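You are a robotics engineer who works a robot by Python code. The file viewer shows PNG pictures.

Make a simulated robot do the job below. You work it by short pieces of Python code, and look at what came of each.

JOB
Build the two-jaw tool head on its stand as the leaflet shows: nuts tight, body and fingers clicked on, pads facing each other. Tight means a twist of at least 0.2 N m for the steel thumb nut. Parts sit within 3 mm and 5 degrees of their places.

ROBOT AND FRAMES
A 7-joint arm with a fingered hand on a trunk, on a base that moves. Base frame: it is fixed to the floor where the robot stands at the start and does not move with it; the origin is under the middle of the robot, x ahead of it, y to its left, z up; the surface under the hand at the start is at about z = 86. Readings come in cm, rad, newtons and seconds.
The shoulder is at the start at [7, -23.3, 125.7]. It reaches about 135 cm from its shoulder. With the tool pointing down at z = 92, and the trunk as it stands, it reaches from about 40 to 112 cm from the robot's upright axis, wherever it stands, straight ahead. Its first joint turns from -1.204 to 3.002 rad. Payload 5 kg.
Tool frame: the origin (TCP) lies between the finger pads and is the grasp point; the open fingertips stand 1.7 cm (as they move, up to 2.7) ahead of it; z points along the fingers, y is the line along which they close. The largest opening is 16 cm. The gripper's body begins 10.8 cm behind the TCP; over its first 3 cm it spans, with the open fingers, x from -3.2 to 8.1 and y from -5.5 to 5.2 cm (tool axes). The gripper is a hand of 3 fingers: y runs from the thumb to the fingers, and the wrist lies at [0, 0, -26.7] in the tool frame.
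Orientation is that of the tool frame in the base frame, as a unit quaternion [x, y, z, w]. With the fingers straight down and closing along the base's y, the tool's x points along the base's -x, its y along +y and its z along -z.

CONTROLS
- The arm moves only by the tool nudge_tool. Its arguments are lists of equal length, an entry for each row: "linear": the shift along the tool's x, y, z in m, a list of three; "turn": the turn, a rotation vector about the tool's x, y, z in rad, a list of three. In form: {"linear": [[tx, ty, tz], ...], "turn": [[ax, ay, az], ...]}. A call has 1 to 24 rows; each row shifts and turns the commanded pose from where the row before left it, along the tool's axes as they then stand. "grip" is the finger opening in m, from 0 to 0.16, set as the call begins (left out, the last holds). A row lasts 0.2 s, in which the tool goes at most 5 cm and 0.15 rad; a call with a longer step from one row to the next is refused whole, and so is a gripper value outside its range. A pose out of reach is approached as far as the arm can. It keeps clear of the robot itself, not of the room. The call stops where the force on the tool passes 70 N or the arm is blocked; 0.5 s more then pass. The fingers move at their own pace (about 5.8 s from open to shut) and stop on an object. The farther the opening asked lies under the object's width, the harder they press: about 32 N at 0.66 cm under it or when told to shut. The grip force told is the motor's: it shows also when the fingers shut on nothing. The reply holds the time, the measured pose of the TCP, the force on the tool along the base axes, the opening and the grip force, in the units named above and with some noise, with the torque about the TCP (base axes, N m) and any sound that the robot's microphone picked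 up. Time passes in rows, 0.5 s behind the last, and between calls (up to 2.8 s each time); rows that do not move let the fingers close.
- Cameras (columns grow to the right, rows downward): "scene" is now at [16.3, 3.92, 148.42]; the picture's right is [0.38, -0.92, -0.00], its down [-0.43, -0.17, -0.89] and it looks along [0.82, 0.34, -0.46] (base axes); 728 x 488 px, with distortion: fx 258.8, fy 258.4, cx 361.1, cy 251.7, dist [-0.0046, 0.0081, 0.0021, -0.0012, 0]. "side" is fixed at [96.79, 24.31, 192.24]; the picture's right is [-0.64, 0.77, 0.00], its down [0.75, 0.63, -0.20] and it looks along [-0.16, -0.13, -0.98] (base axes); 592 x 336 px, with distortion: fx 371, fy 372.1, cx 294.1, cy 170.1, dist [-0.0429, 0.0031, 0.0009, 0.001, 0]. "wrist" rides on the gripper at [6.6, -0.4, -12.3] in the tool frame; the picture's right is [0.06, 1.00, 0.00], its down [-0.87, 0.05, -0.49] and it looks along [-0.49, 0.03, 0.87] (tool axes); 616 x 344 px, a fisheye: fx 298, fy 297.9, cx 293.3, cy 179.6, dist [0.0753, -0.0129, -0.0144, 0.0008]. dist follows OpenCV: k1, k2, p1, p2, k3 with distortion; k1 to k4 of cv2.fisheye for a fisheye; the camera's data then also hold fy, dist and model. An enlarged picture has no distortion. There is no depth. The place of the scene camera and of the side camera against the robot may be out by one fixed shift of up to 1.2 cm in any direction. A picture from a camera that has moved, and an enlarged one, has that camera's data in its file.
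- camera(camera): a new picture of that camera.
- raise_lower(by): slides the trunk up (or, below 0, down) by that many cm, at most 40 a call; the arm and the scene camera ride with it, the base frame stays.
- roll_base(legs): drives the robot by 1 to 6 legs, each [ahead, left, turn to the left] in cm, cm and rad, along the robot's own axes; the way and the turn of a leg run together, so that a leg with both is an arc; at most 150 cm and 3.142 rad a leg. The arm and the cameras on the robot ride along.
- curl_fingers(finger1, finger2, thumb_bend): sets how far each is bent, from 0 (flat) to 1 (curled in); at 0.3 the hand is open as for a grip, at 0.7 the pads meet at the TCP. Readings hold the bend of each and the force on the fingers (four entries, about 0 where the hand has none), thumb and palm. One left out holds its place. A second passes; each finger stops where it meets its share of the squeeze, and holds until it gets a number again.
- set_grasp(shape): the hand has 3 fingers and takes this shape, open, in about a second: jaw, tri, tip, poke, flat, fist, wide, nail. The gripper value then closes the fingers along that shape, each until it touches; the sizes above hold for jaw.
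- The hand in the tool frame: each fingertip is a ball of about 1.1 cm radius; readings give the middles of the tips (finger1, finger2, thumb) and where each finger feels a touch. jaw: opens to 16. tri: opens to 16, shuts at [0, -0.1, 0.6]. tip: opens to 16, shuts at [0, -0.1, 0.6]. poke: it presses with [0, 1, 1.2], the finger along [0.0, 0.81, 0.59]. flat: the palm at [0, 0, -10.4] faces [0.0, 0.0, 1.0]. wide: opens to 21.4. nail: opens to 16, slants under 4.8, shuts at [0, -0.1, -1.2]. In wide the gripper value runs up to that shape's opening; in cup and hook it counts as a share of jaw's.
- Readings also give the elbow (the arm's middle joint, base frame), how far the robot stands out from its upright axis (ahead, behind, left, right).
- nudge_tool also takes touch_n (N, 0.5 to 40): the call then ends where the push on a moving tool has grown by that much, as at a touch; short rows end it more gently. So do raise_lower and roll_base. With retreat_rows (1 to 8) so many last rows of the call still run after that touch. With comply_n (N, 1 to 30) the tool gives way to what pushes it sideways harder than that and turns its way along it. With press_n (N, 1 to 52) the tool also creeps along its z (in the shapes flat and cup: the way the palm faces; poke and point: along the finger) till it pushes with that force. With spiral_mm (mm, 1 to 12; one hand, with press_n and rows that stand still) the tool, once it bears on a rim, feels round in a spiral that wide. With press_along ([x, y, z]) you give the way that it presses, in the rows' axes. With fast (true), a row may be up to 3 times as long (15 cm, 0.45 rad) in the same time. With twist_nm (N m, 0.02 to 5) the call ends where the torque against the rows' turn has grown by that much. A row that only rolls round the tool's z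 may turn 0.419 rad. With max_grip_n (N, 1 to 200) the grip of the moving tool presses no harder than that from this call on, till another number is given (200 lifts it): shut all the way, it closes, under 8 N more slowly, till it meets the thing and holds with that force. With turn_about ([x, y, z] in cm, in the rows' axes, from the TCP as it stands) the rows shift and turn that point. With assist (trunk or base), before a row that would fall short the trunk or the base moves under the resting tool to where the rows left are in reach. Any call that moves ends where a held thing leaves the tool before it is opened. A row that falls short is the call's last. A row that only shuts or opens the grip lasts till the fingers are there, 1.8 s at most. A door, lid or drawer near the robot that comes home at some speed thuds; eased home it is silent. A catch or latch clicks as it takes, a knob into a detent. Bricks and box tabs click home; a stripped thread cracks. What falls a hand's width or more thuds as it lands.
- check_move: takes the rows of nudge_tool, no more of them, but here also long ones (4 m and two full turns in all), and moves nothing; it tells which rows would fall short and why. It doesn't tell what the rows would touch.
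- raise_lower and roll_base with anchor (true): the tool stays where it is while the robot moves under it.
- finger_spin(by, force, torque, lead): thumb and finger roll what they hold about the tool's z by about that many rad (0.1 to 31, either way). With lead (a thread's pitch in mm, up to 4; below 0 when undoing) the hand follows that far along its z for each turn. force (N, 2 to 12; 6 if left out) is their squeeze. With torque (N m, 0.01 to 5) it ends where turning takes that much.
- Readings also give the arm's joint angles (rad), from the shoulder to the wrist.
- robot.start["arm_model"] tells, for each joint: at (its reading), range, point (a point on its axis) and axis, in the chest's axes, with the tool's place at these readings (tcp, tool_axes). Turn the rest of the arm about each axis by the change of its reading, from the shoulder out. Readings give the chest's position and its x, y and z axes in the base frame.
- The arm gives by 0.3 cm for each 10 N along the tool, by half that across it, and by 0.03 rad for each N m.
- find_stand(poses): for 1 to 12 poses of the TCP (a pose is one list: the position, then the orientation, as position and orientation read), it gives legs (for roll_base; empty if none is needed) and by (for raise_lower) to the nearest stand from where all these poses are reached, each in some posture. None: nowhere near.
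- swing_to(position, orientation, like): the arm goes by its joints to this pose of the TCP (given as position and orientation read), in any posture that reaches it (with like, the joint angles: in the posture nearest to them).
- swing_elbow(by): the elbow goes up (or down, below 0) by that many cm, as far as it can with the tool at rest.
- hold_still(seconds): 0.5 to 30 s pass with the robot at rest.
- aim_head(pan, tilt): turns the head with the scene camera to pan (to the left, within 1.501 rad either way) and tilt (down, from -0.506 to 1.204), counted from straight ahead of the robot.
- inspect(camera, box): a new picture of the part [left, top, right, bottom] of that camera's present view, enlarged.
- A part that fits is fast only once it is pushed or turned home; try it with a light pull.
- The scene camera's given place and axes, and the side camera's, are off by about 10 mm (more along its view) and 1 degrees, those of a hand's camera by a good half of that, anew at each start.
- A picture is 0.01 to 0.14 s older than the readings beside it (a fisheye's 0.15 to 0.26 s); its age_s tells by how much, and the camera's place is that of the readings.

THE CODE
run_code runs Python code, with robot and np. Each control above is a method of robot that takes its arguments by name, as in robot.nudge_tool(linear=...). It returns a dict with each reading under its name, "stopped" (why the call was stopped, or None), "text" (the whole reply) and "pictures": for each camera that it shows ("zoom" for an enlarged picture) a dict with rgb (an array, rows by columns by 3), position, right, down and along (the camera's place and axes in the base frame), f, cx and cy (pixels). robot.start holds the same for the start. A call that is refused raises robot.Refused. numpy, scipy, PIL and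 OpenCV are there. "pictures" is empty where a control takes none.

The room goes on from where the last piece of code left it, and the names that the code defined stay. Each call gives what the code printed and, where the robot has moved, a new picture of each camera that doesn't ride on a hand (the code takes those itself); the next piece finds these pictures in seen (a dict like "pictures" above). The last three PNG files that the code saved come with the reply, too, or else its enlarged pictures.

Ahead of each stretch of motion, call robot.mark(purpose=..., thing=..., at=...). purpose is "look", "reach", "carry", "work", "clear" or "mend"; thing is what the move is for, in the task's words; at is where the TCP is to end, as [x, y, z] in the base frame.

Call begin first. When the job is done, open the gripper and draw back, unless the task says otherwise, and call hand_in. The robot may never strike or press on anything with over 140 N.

Request:
begin()

```text
The code runs in /workdir/runs/start0.
time: 0.0
position: [68.33, -12.5, 115.6]
orientation: [0.0, 1.0, 0.001, 0.001]
wrist_force: [0.5, -0.4, -0.2]
torque: [-0.02, -0.02, 0.02]
finger_gap: 15.97
gripper_force: 0.0
shape: jaw
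bend: [0.3, 0.3, 0.3]
finger forces: [0.0, 0.0, 0.0, 0.1, 0.0, 0.1]
fingertips: [[1.48, 9.02, 0.69], [-1.45, 9.05, 0.73], [0.03, -9.23, 0.54]]
joint angles: [2.183, 0.569, -1.838, 1.941, -1.461, 0.499, 1.33]
elbow: [47.67, -50.39, 153.15]
trunk travel left (down, up): [-64.7, 29.3]
robot x, y, heading: [0.04, 0.12, 0.003]
stands out: [74.2, 28.0, 28.0, 59.7]
chest position: [0.56, -0.47, 125.66]
chest axes: [[1.0, 0.0, -0.0043], [0.0, 1.0, 0.0034], [0.0043, -0.0034, 1.0]]
head pan, tilt: [0.393, 0.48]
at 0 s; pictures: scene, side
```

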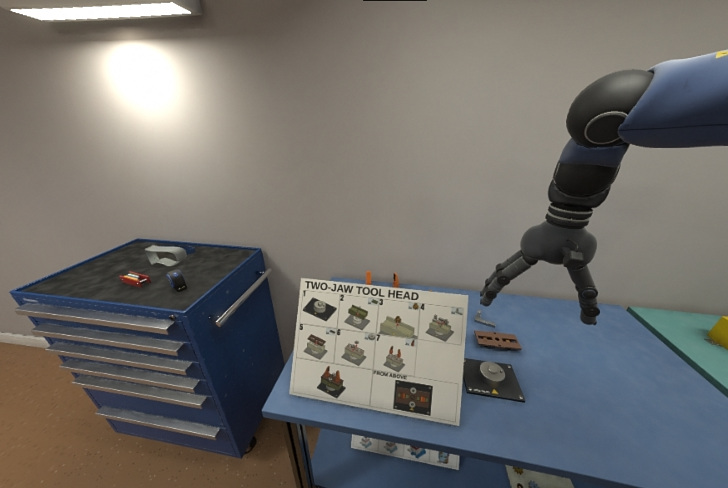

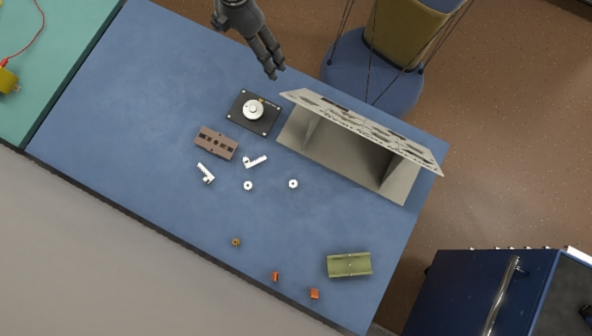

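```python
from PIL import Image
import cv2
print(robot.start.keys())
def sv(p,name):
    Image.fromarray(np.asarray(p['rgb']).astype(np.uint8)).save(name)
r=robot.inspect(camera='scene',box=[280,270,480,430]); print(r['text']); sv(r['pictures']['zoom'],'a.png')
r=robot.inspect(camera='scene',box=[295,285,385,365]); sv(r['pictures']['zoom'],'b.png')
r=robot.inspect(camera='scene',box=[375,290,470,375]); sv(r['pictures']['zoom'],'c.png')
print({k:v for k,v in r['pictures']['zoom'].items() if k!='rgb'})
print(robot.start['arm_model'])
```

```text
dict_keys(['stopped', 'text', 'time', 'position', 'orientation', 'wrist_force', 'torque', 'finger_gap', 'gripper_force', 'shape', 'bend', 'finger forces', 'fingertips', 'joint angles', 'elbow', 'trunk travel left (down, up)', 'robot x, y, heading', 'stands out', 'chest position', 'chest axes', 'head pan, tilt', 'pictures', 'arm_model'])
3.04 times; it has an f, cx and cy of its own
{'position': array([ 16.3 ,   3.92, 148.42]), 'right': array([ 0.3827, -0.9238, -0.0048]), 'down': array([-0.4297, -0.1735, -0.8861]), 'along': array([ 0.8178,  0.3412, -0.4634]), 'f': 1478.6, 'cx': 12.6, 'cy': -218.7, 'age_s': 0.031}
{'at': [2.18411, 0.56915, -1.83713, 1.94133, -1.46119, 0.49934, 1.33029], 'range': [[-1.15192, 2.96706], [-0.40143, 2.56563], [-2.56563, 2.56563], [0.03491, 2.51327], [-1.46608, 1.46608], [-2.00713, 2.00713], [-3.00197, 3.00197]], 'point': [[6.46, -14.1, 0.13], [6.46, -22.9, 0.16], [18.03, -31.95, 8.41], [47.2, -50.01, 27.97], [62.64, -10.39, 25.6], [67.08, -11.52, 17.36], [67.13, -11.55, 11.86]], 'axis': [[0.0, -1.0, 0.0034], [0.5791, -0.0028, -0.8153], [0.6867, -0.5373, 0.4896], [-0.443, 0.2247, 0.8679], [0.8488, -0.2065, 0.4867], [0.2384, 0.9712, -0.0037], [0.0077, -0.0057, -1.0]], 'slides': [False, False, False, False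, False, False, False], 'tcp': [67.29, -11.67, -9.31], 'tool_axes': [[-1.0, 0.0001, -0.0077], [0.0001, 1.0, -0.0057], [0.0077, -0.0057, -1.0]]}
at 0 s; pictures: a.png, b.png, c.png
```

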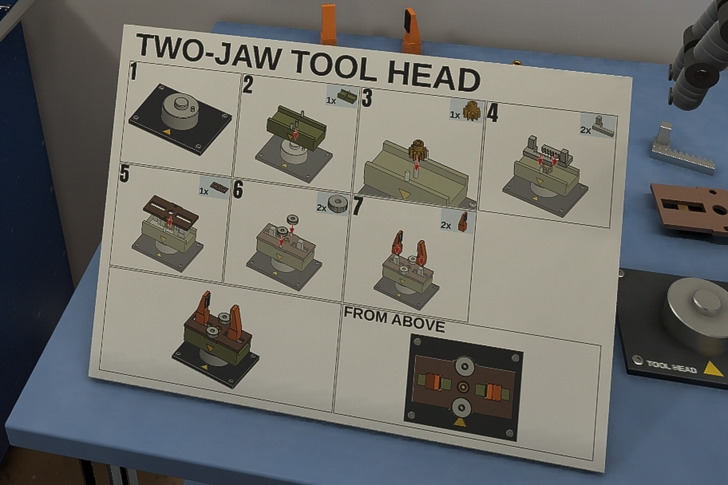

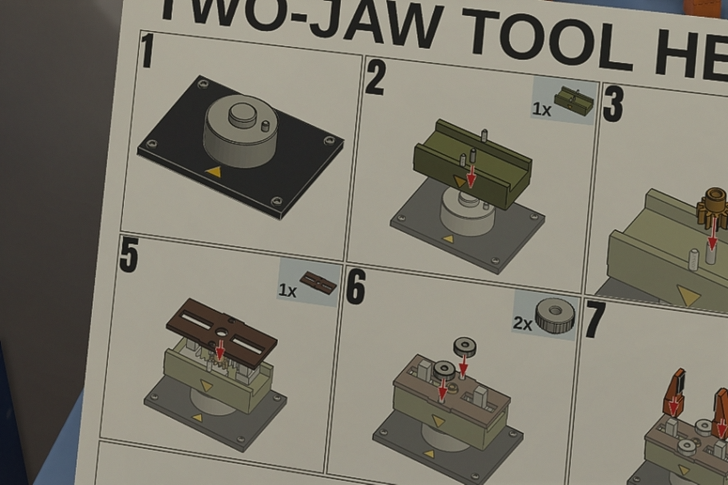

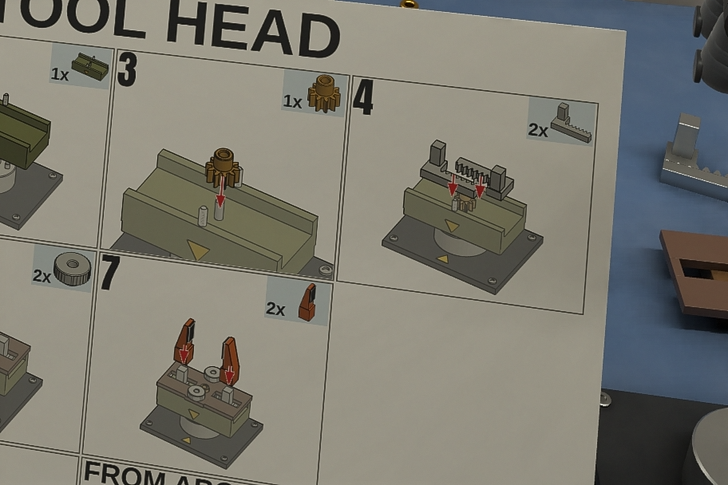

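```python
def zoom(cam,box,name,up=1):
    r=robot.inspect(camera=cam,box=box); p=r['pictures']['zoom']
    im=Image.fromarray(np.asarray(p['rgb']).astype(np.uint8))
    if up!=1: im=im.resize((int(im.width*up),int(im.height*up)),Image.LANCZOS)
    im.save(name); return p
zoom('scene',[418,305,466,345],'a.png',1.5)
zoom('scene',[388,375,438,417],'b.png',1.5)
zoom('scene',[308,362,356,402],'c.png',1.5);
```

```text
at 0 s; pictures: a.png, b.png, c.png
```

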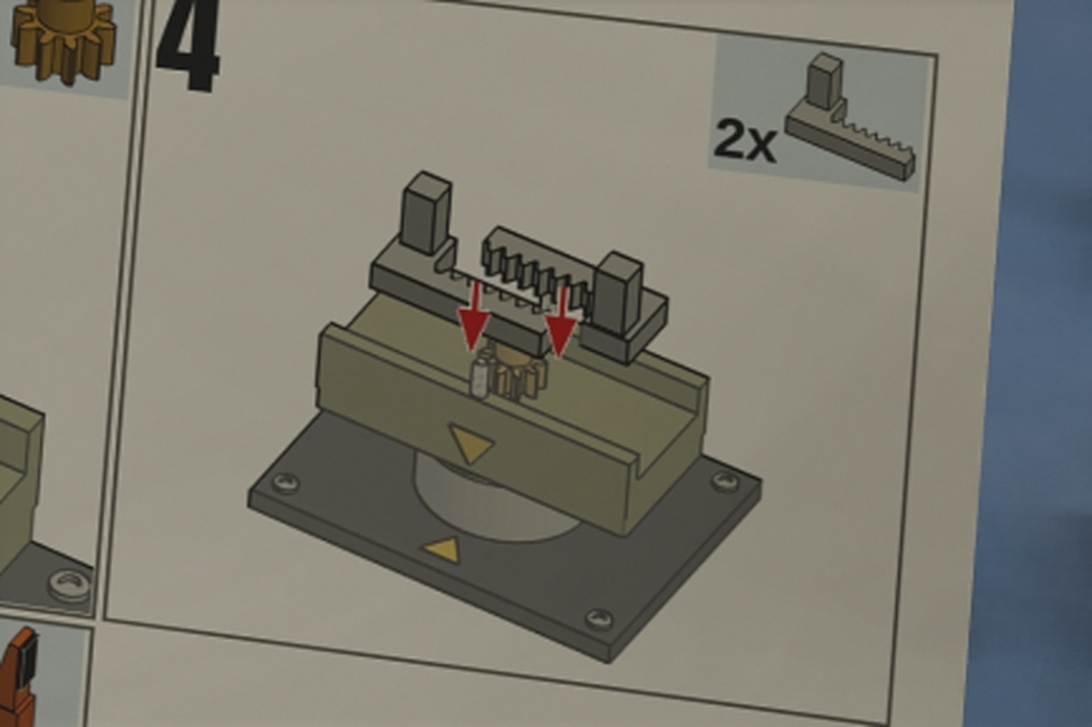

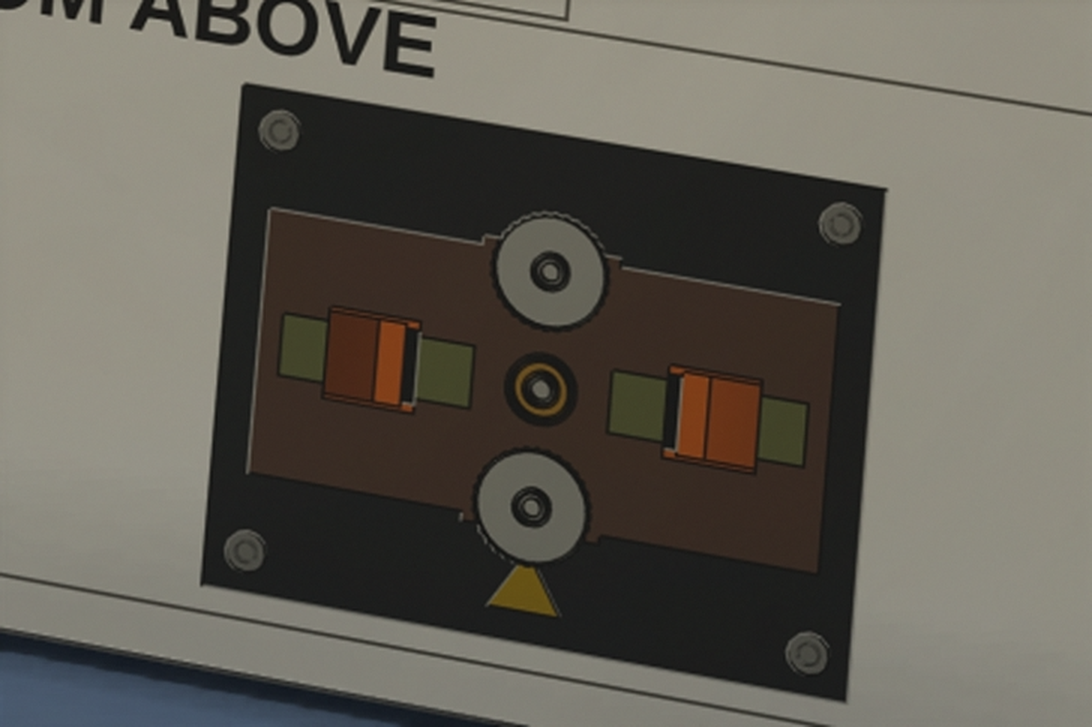

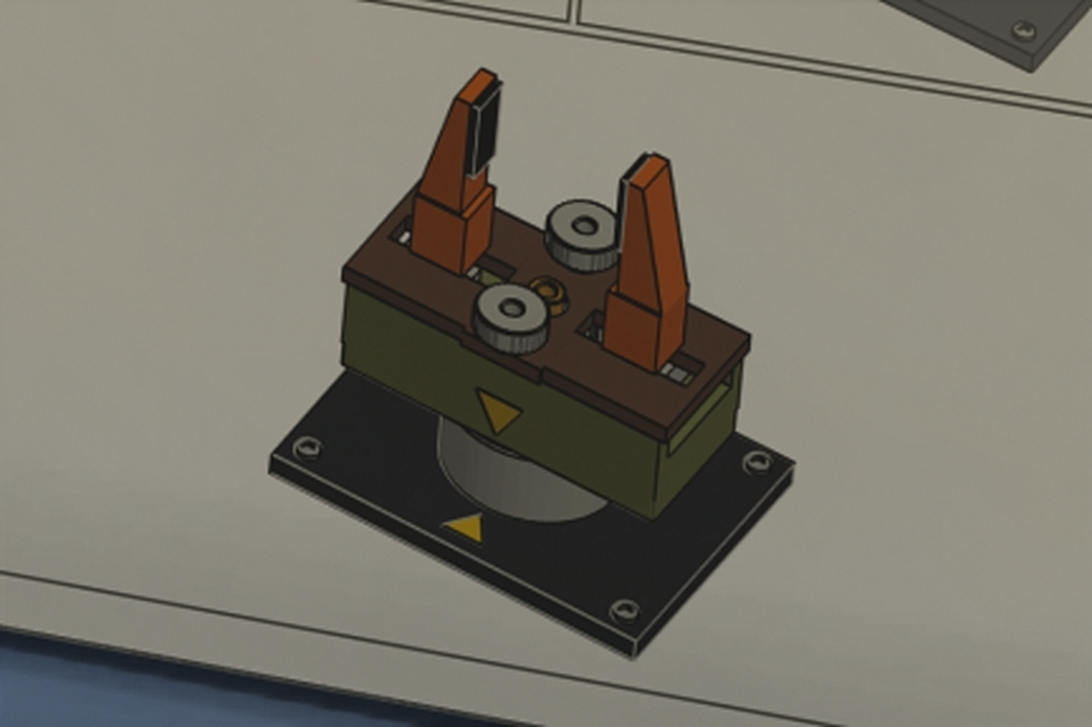

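```python
zoom('scene',[338,295,382,333],'a.png',1.5)
zoom('scene',[378,300,420,340],'b.png',1.5)
zoom('scene',[297,325,337,363],'c.png',1.5);
```

```text
at 0 s; pictures: a.png, b.png, c.png
```

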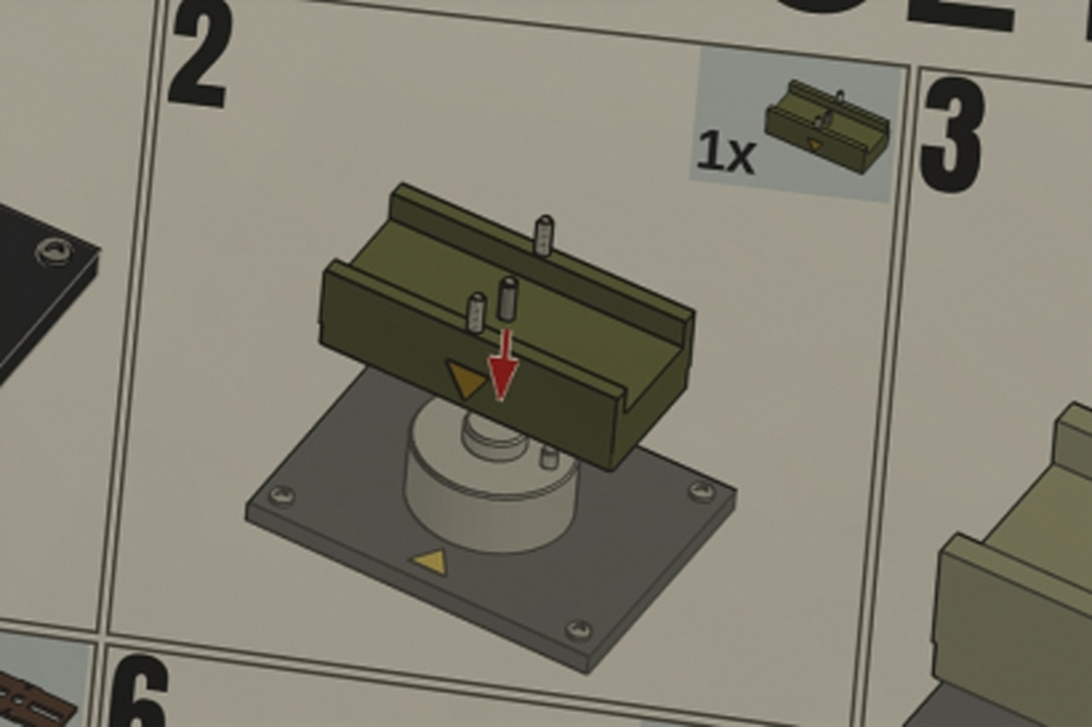

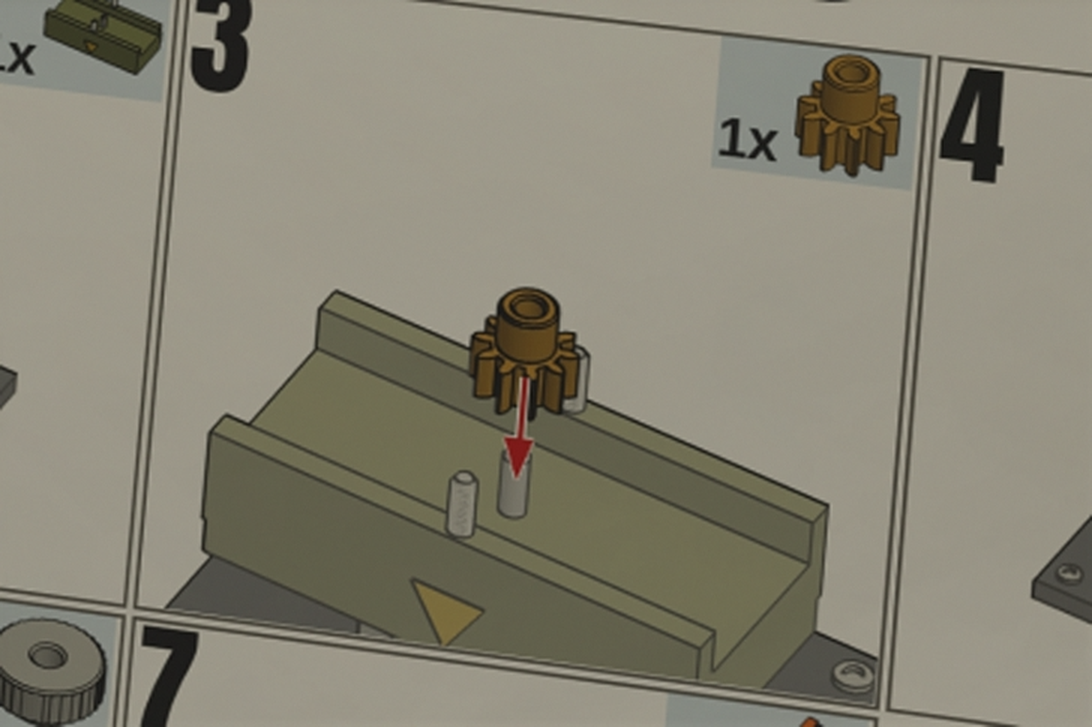

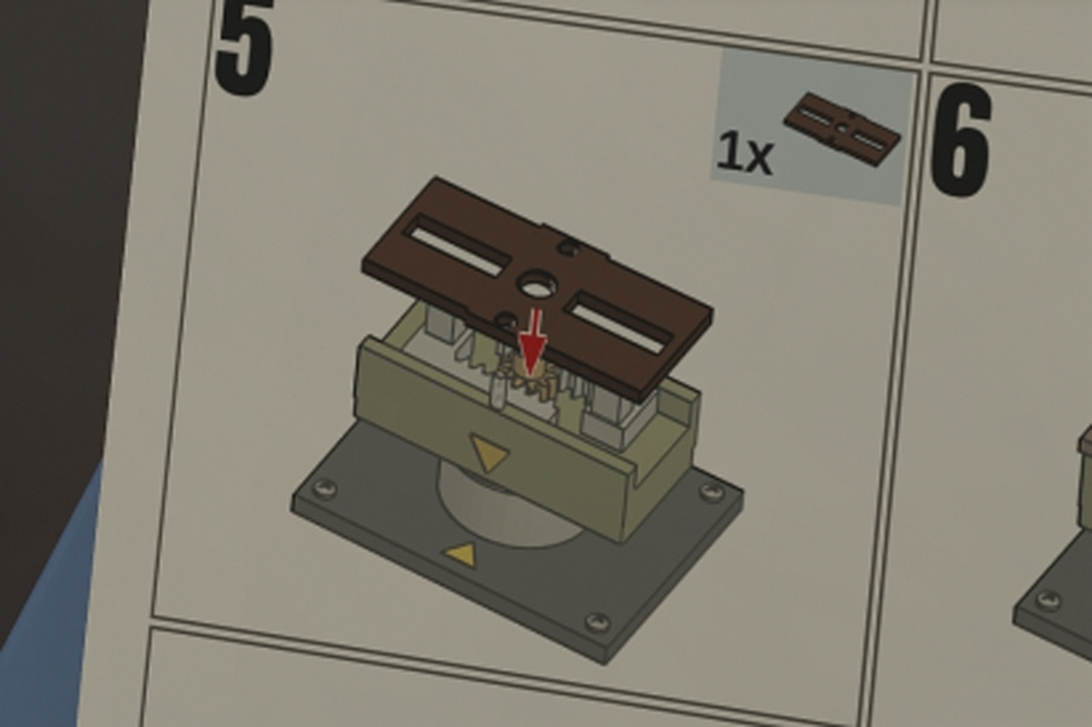

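```python
zs1=zoom('side',[185,80,305,150],'a.png',2)
zs2=zoom('side',[185,135,305,205],'b.png',2)
zs3=zoom('side',[220,225,380,315],'c.png',2);
```

```text
at 0 s; pictures: a.png, b.png, c.png
```

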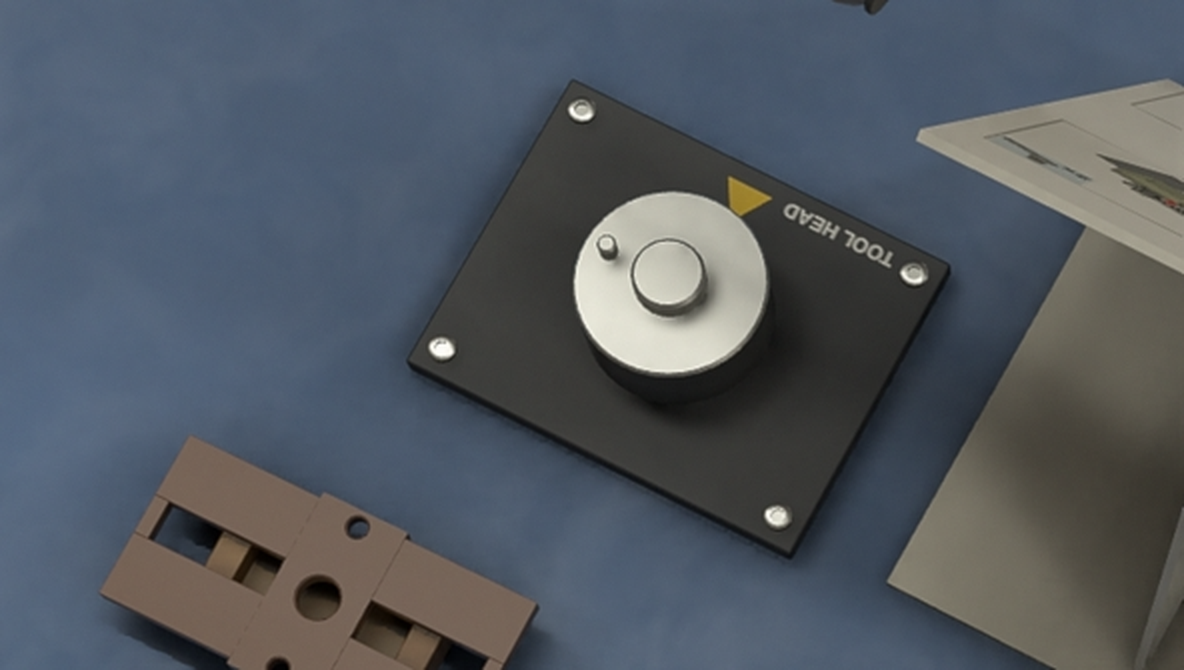

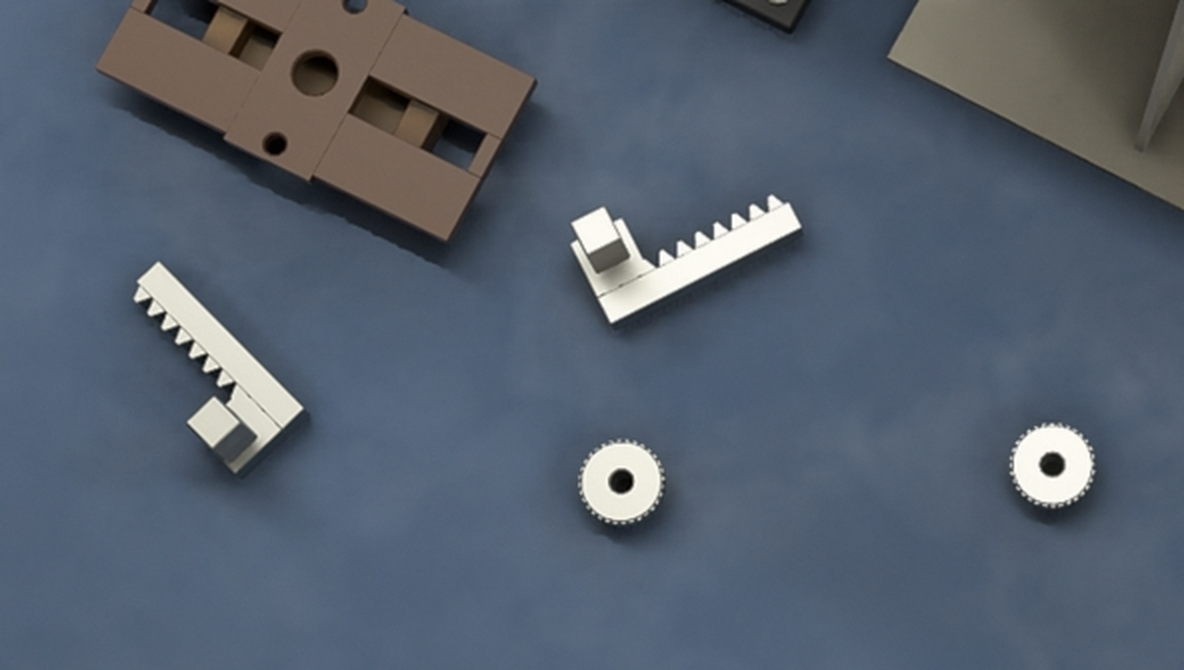

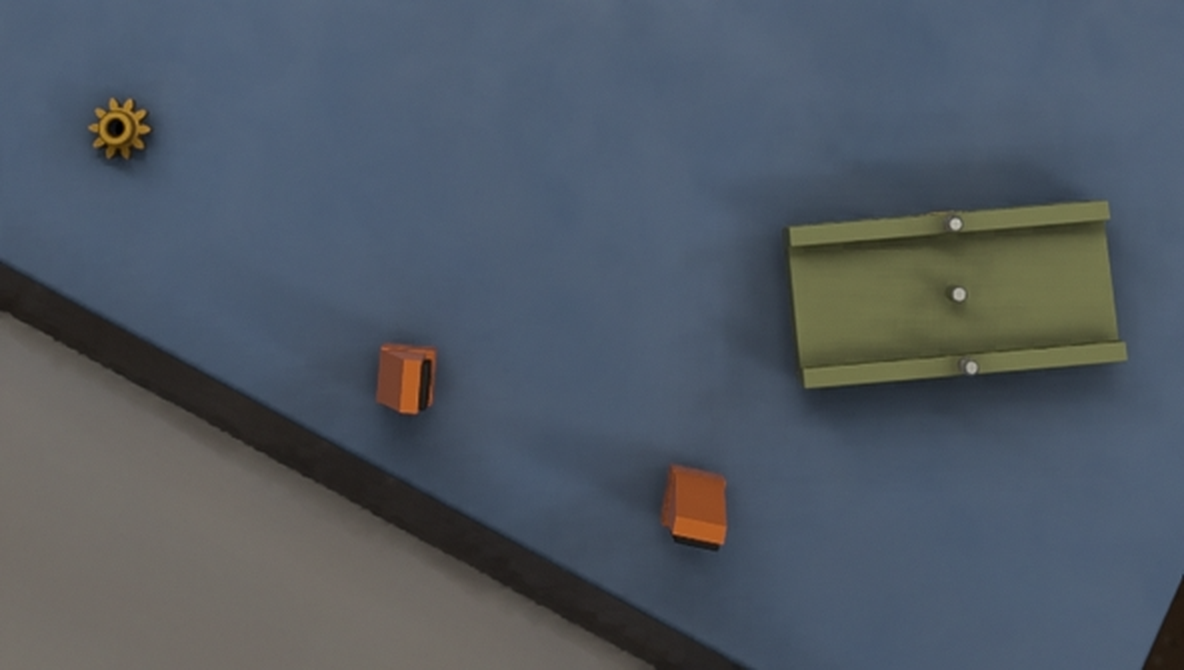

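```python
from scipy.spatial.transform import Rotation as Rot
np.set_printoptions(precision=3,suppress=True,linewidth=150)
def ray(p,u,v):
    if p.get('dist') is not None:
        K=np.array([[p['f'],0,p['cx']],[0,p.get('fy',p['f']),p['cy']],[0,0,1]],float)
        D=np.array(p['dist'],float)
        if 'fish' in str(p.get('model','')):
            xy=cv2.fisheye.undistortPoints(np.array([[[u,v]]],float),K,D)[0,0]
        else: xy=cv2.undistortPoints(np.array([[[u,v]]],float),K,D)[0,0]
    else: xy=[(u-p['cx'])/p['f'],(v-p['cy'])/p['f']]
    d=np.array(p['right'])*xy[0]+np.array(p['down'])*xy[1]+np.array(p['along'])
    return np.array(p['position'],float),d/np.linalg.norm(d)
def hit(p,u,v,z,up=1):
    if up!=1: u=(u+.5)/up-.5; v=(v+.5)/up-.5
    o,d=ray(p,u,v); return o+d*(z-o[2])/d[2]
def proj(p,X):
    X=np.atleast_2d(np.array(X,float))-np.array(p['position'])
    c=np.stack([X@np.array(p['right']),X@np.array(p['down']),X@np.array(p['along'])],1)
    if p.get('dist') is not None:
        K=np.array([[p['f'],0,p['cx']],[0,p.get('fy',p['f']),p['cy']],[0,0,1]],float);D=np.array(p['dist'],float)
        if 'fish' in str(p.get('model','')):
            return cv2.fisheye.projectPoints(c[None],np.zeros(3),np.zeros(3),K,D)[0][0]
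        return cv2.projectPoints(c,np.zeros(3),np.zeros(3),K,D)[0][:,0]
    return np.stack([p['f']*c[:,0]/c[:,2]+p['cx'],p['f']*c[:,1]/c[:,2]+p['cy']],1)
def tri(rays):
    A=np.zeros((3,3));b=np.zeros(3)
    for o,d in rays:
        M=np.eye(3)-np.outer(d,d);A+=M;b+=M@o
    X=np.linalg.solve(A,b)
    return X,[np.linalg.norm(np.cross(X-o,d)) for o,d in rays]
def meta(p): return {k:v for k,v in p.items() if k!='rgb'}
for k,p in robot.start['pictures'].items(): print(k,meta(p))
r=robot.camera(camera='wrist'); w0=r['pictures']['wrist']; print(meta(w0)); print(r.keys())
Image.fromarray(w0['rgb']).resize((1232,688),Image.LANCZOS).save('a.png')
for n,p,u,v,z in [('stand boss',zs1,668,272,90),('pl1',zs1,572,80,86.6),('pl2',zs1,950,266,86.6),('pl3',zs1,792,554,86.6),('pl4',zs1,407,362,86.6),
 ('cover',zs2,315,72,88),('rackA post',zs2,595,228,88.5),('rackB post',zs2,213,422,88.5),('nut1',zs2,621,481,87),('nut2',zs2,1052,464,87),
 ('pinion',zs3,116,128,88),('f1',zs3,410,380,89),('f2',zs3,697,510,89),('body',zs3,958,294,89),('b1',zs3,789,228,89),('b2',zs3,1108,201,89),('b3',zs3,1127,359,89),('b4',zs3,805,388,89),('back edge',zs3,0,260,86),('back edge',zs3,750,668,86)]:
    print(n,hit(p,u,v,z,2))
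zc1=zoom('scene',[455,300,545,405],'b.png',2)
zoom('side',[260,70,460,220],'c.png',2);
```

```text
scene {'position': array([ 16.3 ,   3.92, 148.42]), 'right': array([ 0.383, -0.924, -0.005]), 'down': array([-0.43 , -0.173, -0.886]), 'along': array([ 0.818,  0.341, -0.463]), 'f': 258.8, 'cx': 361.1, 'cy': 251.7, 'fy': 258.4, 'dist': array([-0.005,  0.008,  0.002, -0.001,  0.   ]), 'model': 'radial', 'age_s': 0.031}
wrist {'position': array([ 61.76, -12.94, 127.86]), 'right': array([-0.062,  0.998,  0.003]), 'down': array([0.87 , 0.052, 0.49 ]), 'along': array([ 0.489,  0.033, -0.872]), 'f': 298.0, 'cx': 293.3, 'cy': 179.6, 'fy': 297.9, 'dist': array([ 0.075, -0.013, -0.014,  0.001]), 'model': 'fisheye', 'age_s': 0.195}
side {'position': array([ 96.79,  24.31, 192.24]), 'right': array([-0.641,  0.767,  0.   ]), 'down': array([ 0.752,  0.628, -0.202]), 'along': array([-0.155, -0.13 , -0.979]), 'f': 371.0, 'cx': 294.1, 'cy': 170.1, 'fy': 372.1, 'dist': array([-0.043,  0.003,  0.001,  0.001,  0.   ]), 'model': 'radial', 'age_s': 0.062}
{'position': array([ 61.76, -12.94, 127.86]), 'right': array([-0.062,  0.998,  0.003]), 'down': array([0.87 , 0.052, 0.49 ]), 'along': array([ 0.489,  0.033, -0.872]), 'f': 298.0, 'cx': 293.3, 'cy': 179.6, 'fy': 297.9, 'dist': array([ 0.075, -0.013, -0.014,  0.001]), 'model': 'fisheye', 'age_s': 0.195}
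dict_keys(['stopped', 'text', 'taken', 'pictures'])
stand boss [ 74.222 -10.325  90.   ]
pl1 [ 70.537 -18.138  86.6  ]
pl2 [67.578 -4.737 86.6  ]
pl3 [77.998 -2.377 86.6  ]
pl4 [ 81.017 -15.822  86.6  ]
cover [ 88.61  -12.316  88.   ]
rackA post [86.849 -2.387 88.5  ]
rackB post [98.594 -7.188 88.5  ]
nut1 [92.075  3.005 87.   ]
nut2 [83.36  12.628 87.   ]
pinion [106.271  11.022  88.   ]
f1 [106.045  25.408  89.   ]
f2 [102.836  36.324  89.   ]
body [90.813 38.887 89.   ]
b1 [92.954 32.637 89.   ]
b2 [84.628 41.084 89.   ]
b3 [88.664 45.057 89.   ]
b4 [97.014 36.658 89.   ]
back edge [112.942  10.663  86.   ]
back edge [106.066  41.688  86.   ]
at 0 s; pictures: a.png, b.png, c.png
```

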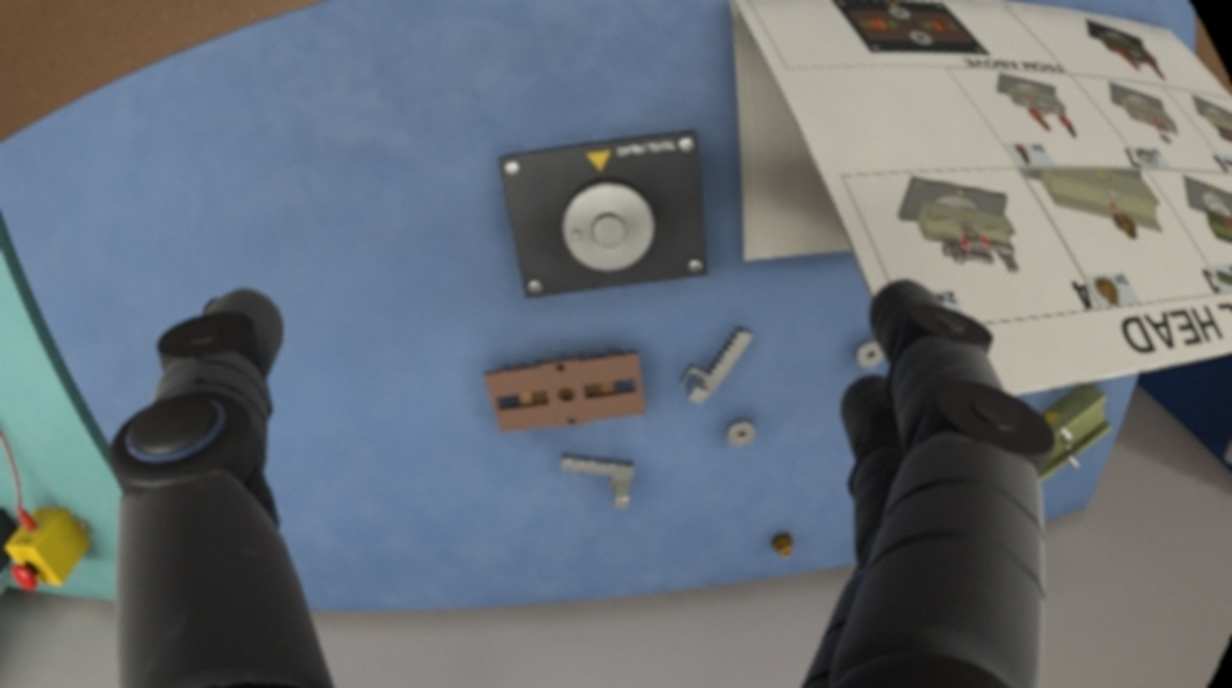

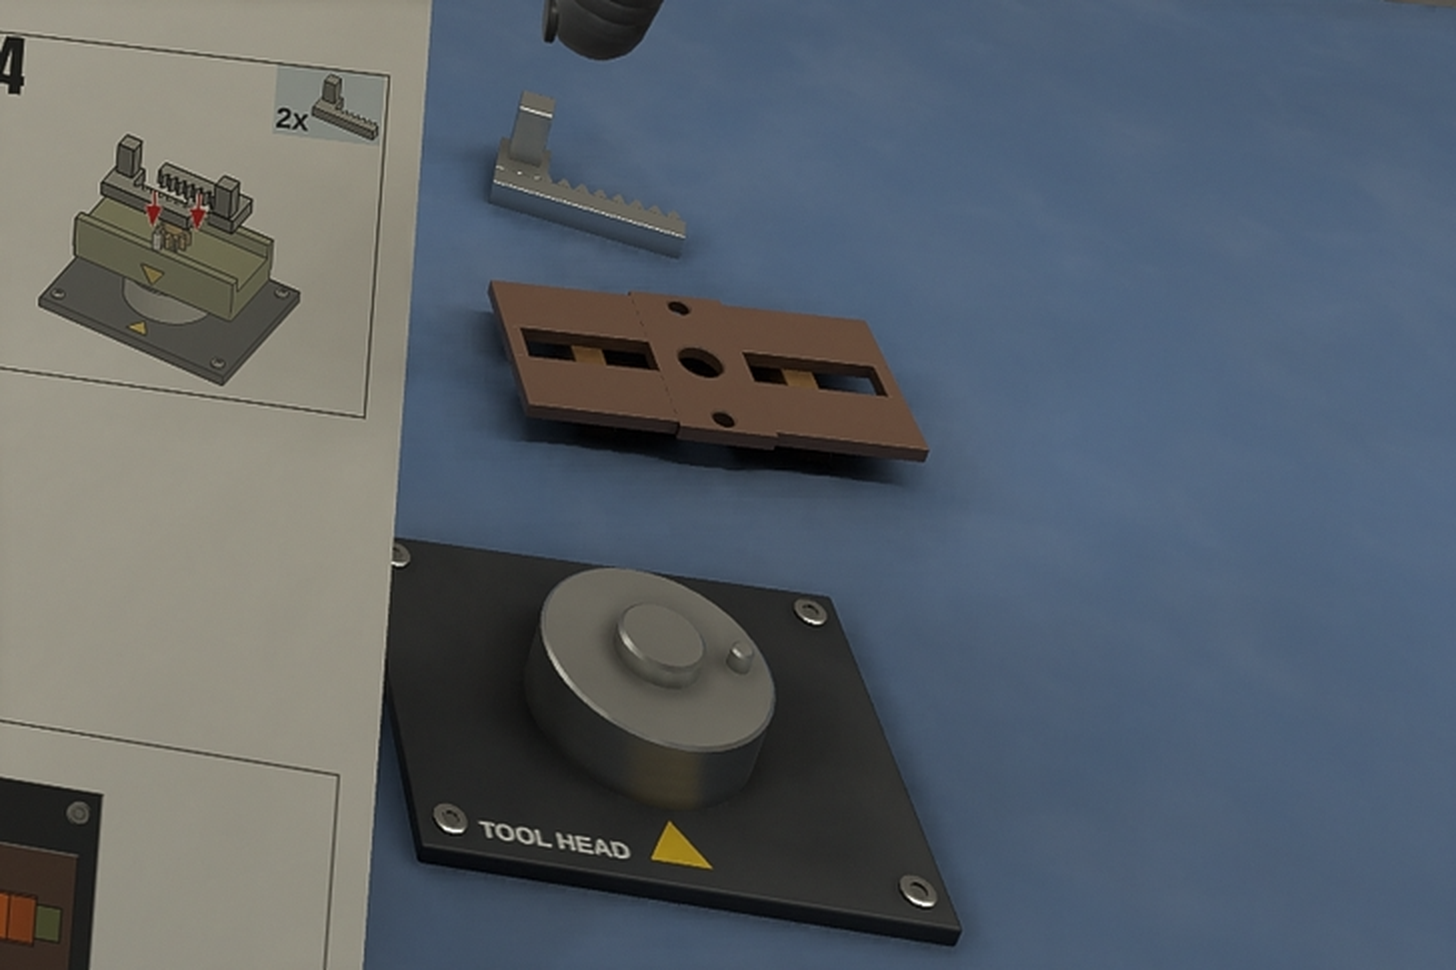

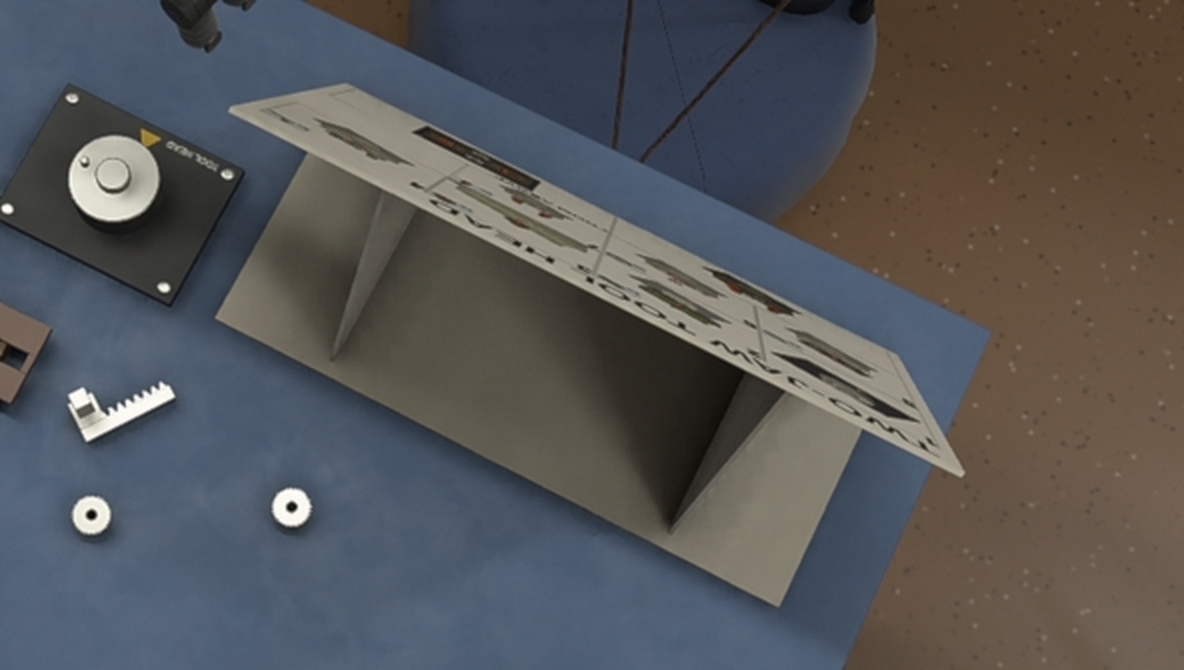

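```python
import pickle
PICS={}
def state():
    return LAST
LAST=robot.start
def zoom(cam,box,name,up=2,key=None):
    r=robot.inspect(camera=cam,box=[int(round(b)) for b in box]); p=dict(r['pictures']['zoom'])
    p['cam']=cam; p['tcp']=np.array(LAST['position']); p['q']=np.array(LAST['orientation']); p['up']=up
    im=Image.fromarray(np.asarray(p['rgb']).astype(np.uint8))
    if up!=1: im=im.resize((int(im.width*up),int(im.height*up)),Image.LANCZOS)
    if name: im.save(name)
    if key: PICS[key]=p
    return p
PICS.update(zs1=zs1,zs2=zs2,zs3=zs3,zc1=zc1,w0=w0)
p=zoom('wrist',[220,60,380,150],'a.png',key='w0stand'); print(meta(p))
p=zoom('wrist',[480,180,600,247],'b.png',key='w0body'); print(meta(p))
p=zoom('wrist',[220,150,460,285],'c.png',key='w0parts'); print(meta(p))
S=robot.start['pictures']
for n,a,b in [('leaf TR',(468,294),(279,93)),('leaf TL',(301,278),(444,176)),('leaf BR',(460,426),(304,88)),('leaf BL',(290,394),(429,149))]:
    print(n,tri([ray(S['scene'],*a),ray(S['side'],*b)]))
```

```text
{'position': array([ 61.76, -12.94, 127.86]), 'right': array([-0.062,  0.998,  0.003]), 'down': array([0.87 , 0.052, 0.49 ]), 'along': array([ 0.489,  0.033, -0.872]), 'f': 1076.3, 'cx': 281.1, 'cy': 592.5, 'age_s': 0.195, 'cam': 'wrist', 'tcp': array([ 68.33, -12.5 , 115.6 ]), 'q': array([0.   , 1.   , 0.001, 0.001]), 'up': 2}
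{'position': array([ 61.76, -12.94, 127.86]), 'right': array([-0.062,  0.998,  0.003]), 'down': array([0.87 , 0.052, 0.49 ]), 'along': array([ 0.489,  0.033, -0.872]), 'f': 736.5, 'cx': -515.8, 'cy': 183.0, 'age_s': 0.195, 'cam': 'wrist', 'tcp': array([ 68.33, -12.5 , 115.6 ]), 'q': array([0.   , 1.   , 0.001, 0.001]), 'up': 2}
{'position': array([ 61.76, -12.94, 127.86]), 'right': array([-0.062,  0.998,  0.003]), 'down': array([0.87 , 0.052, 0.49 ]), 'along': array([ 0.489,  0.033, -0.872]), 'f': 689.7, 'cx': 178.3, 'cy': 206.9, 'age_s': 0.195, 'cam': 'wrist', 'tcp': array([ 68.33, -12.5 , 115.6 ]), 'q': array([0.   , 1.   , 0.001, 0.001]), 'up': 2}
leaf TR (array([ 72.066,  -0.637, 110.959]), [np.float64(0.3056294671313556), np.float64(0.30562946713135264)])
leaf TL (array([ 63.158,  40.454, 110.659]), [np.float64(0.20491251553660386), np.float64(0.20491251553660775)])
leaf BR (array([57.508, -4.174, 83.82 ]), [np.float64(0.2787670186504701), np.float64(0.27876701865046266)])
leaf BL (array([48.545, 37.317, 84.48 ]), [np.float64(0.23179775177167486), np.float64(0.2317977517716683)])
at 0 s; pictures: a.png, b.png, c.png
```

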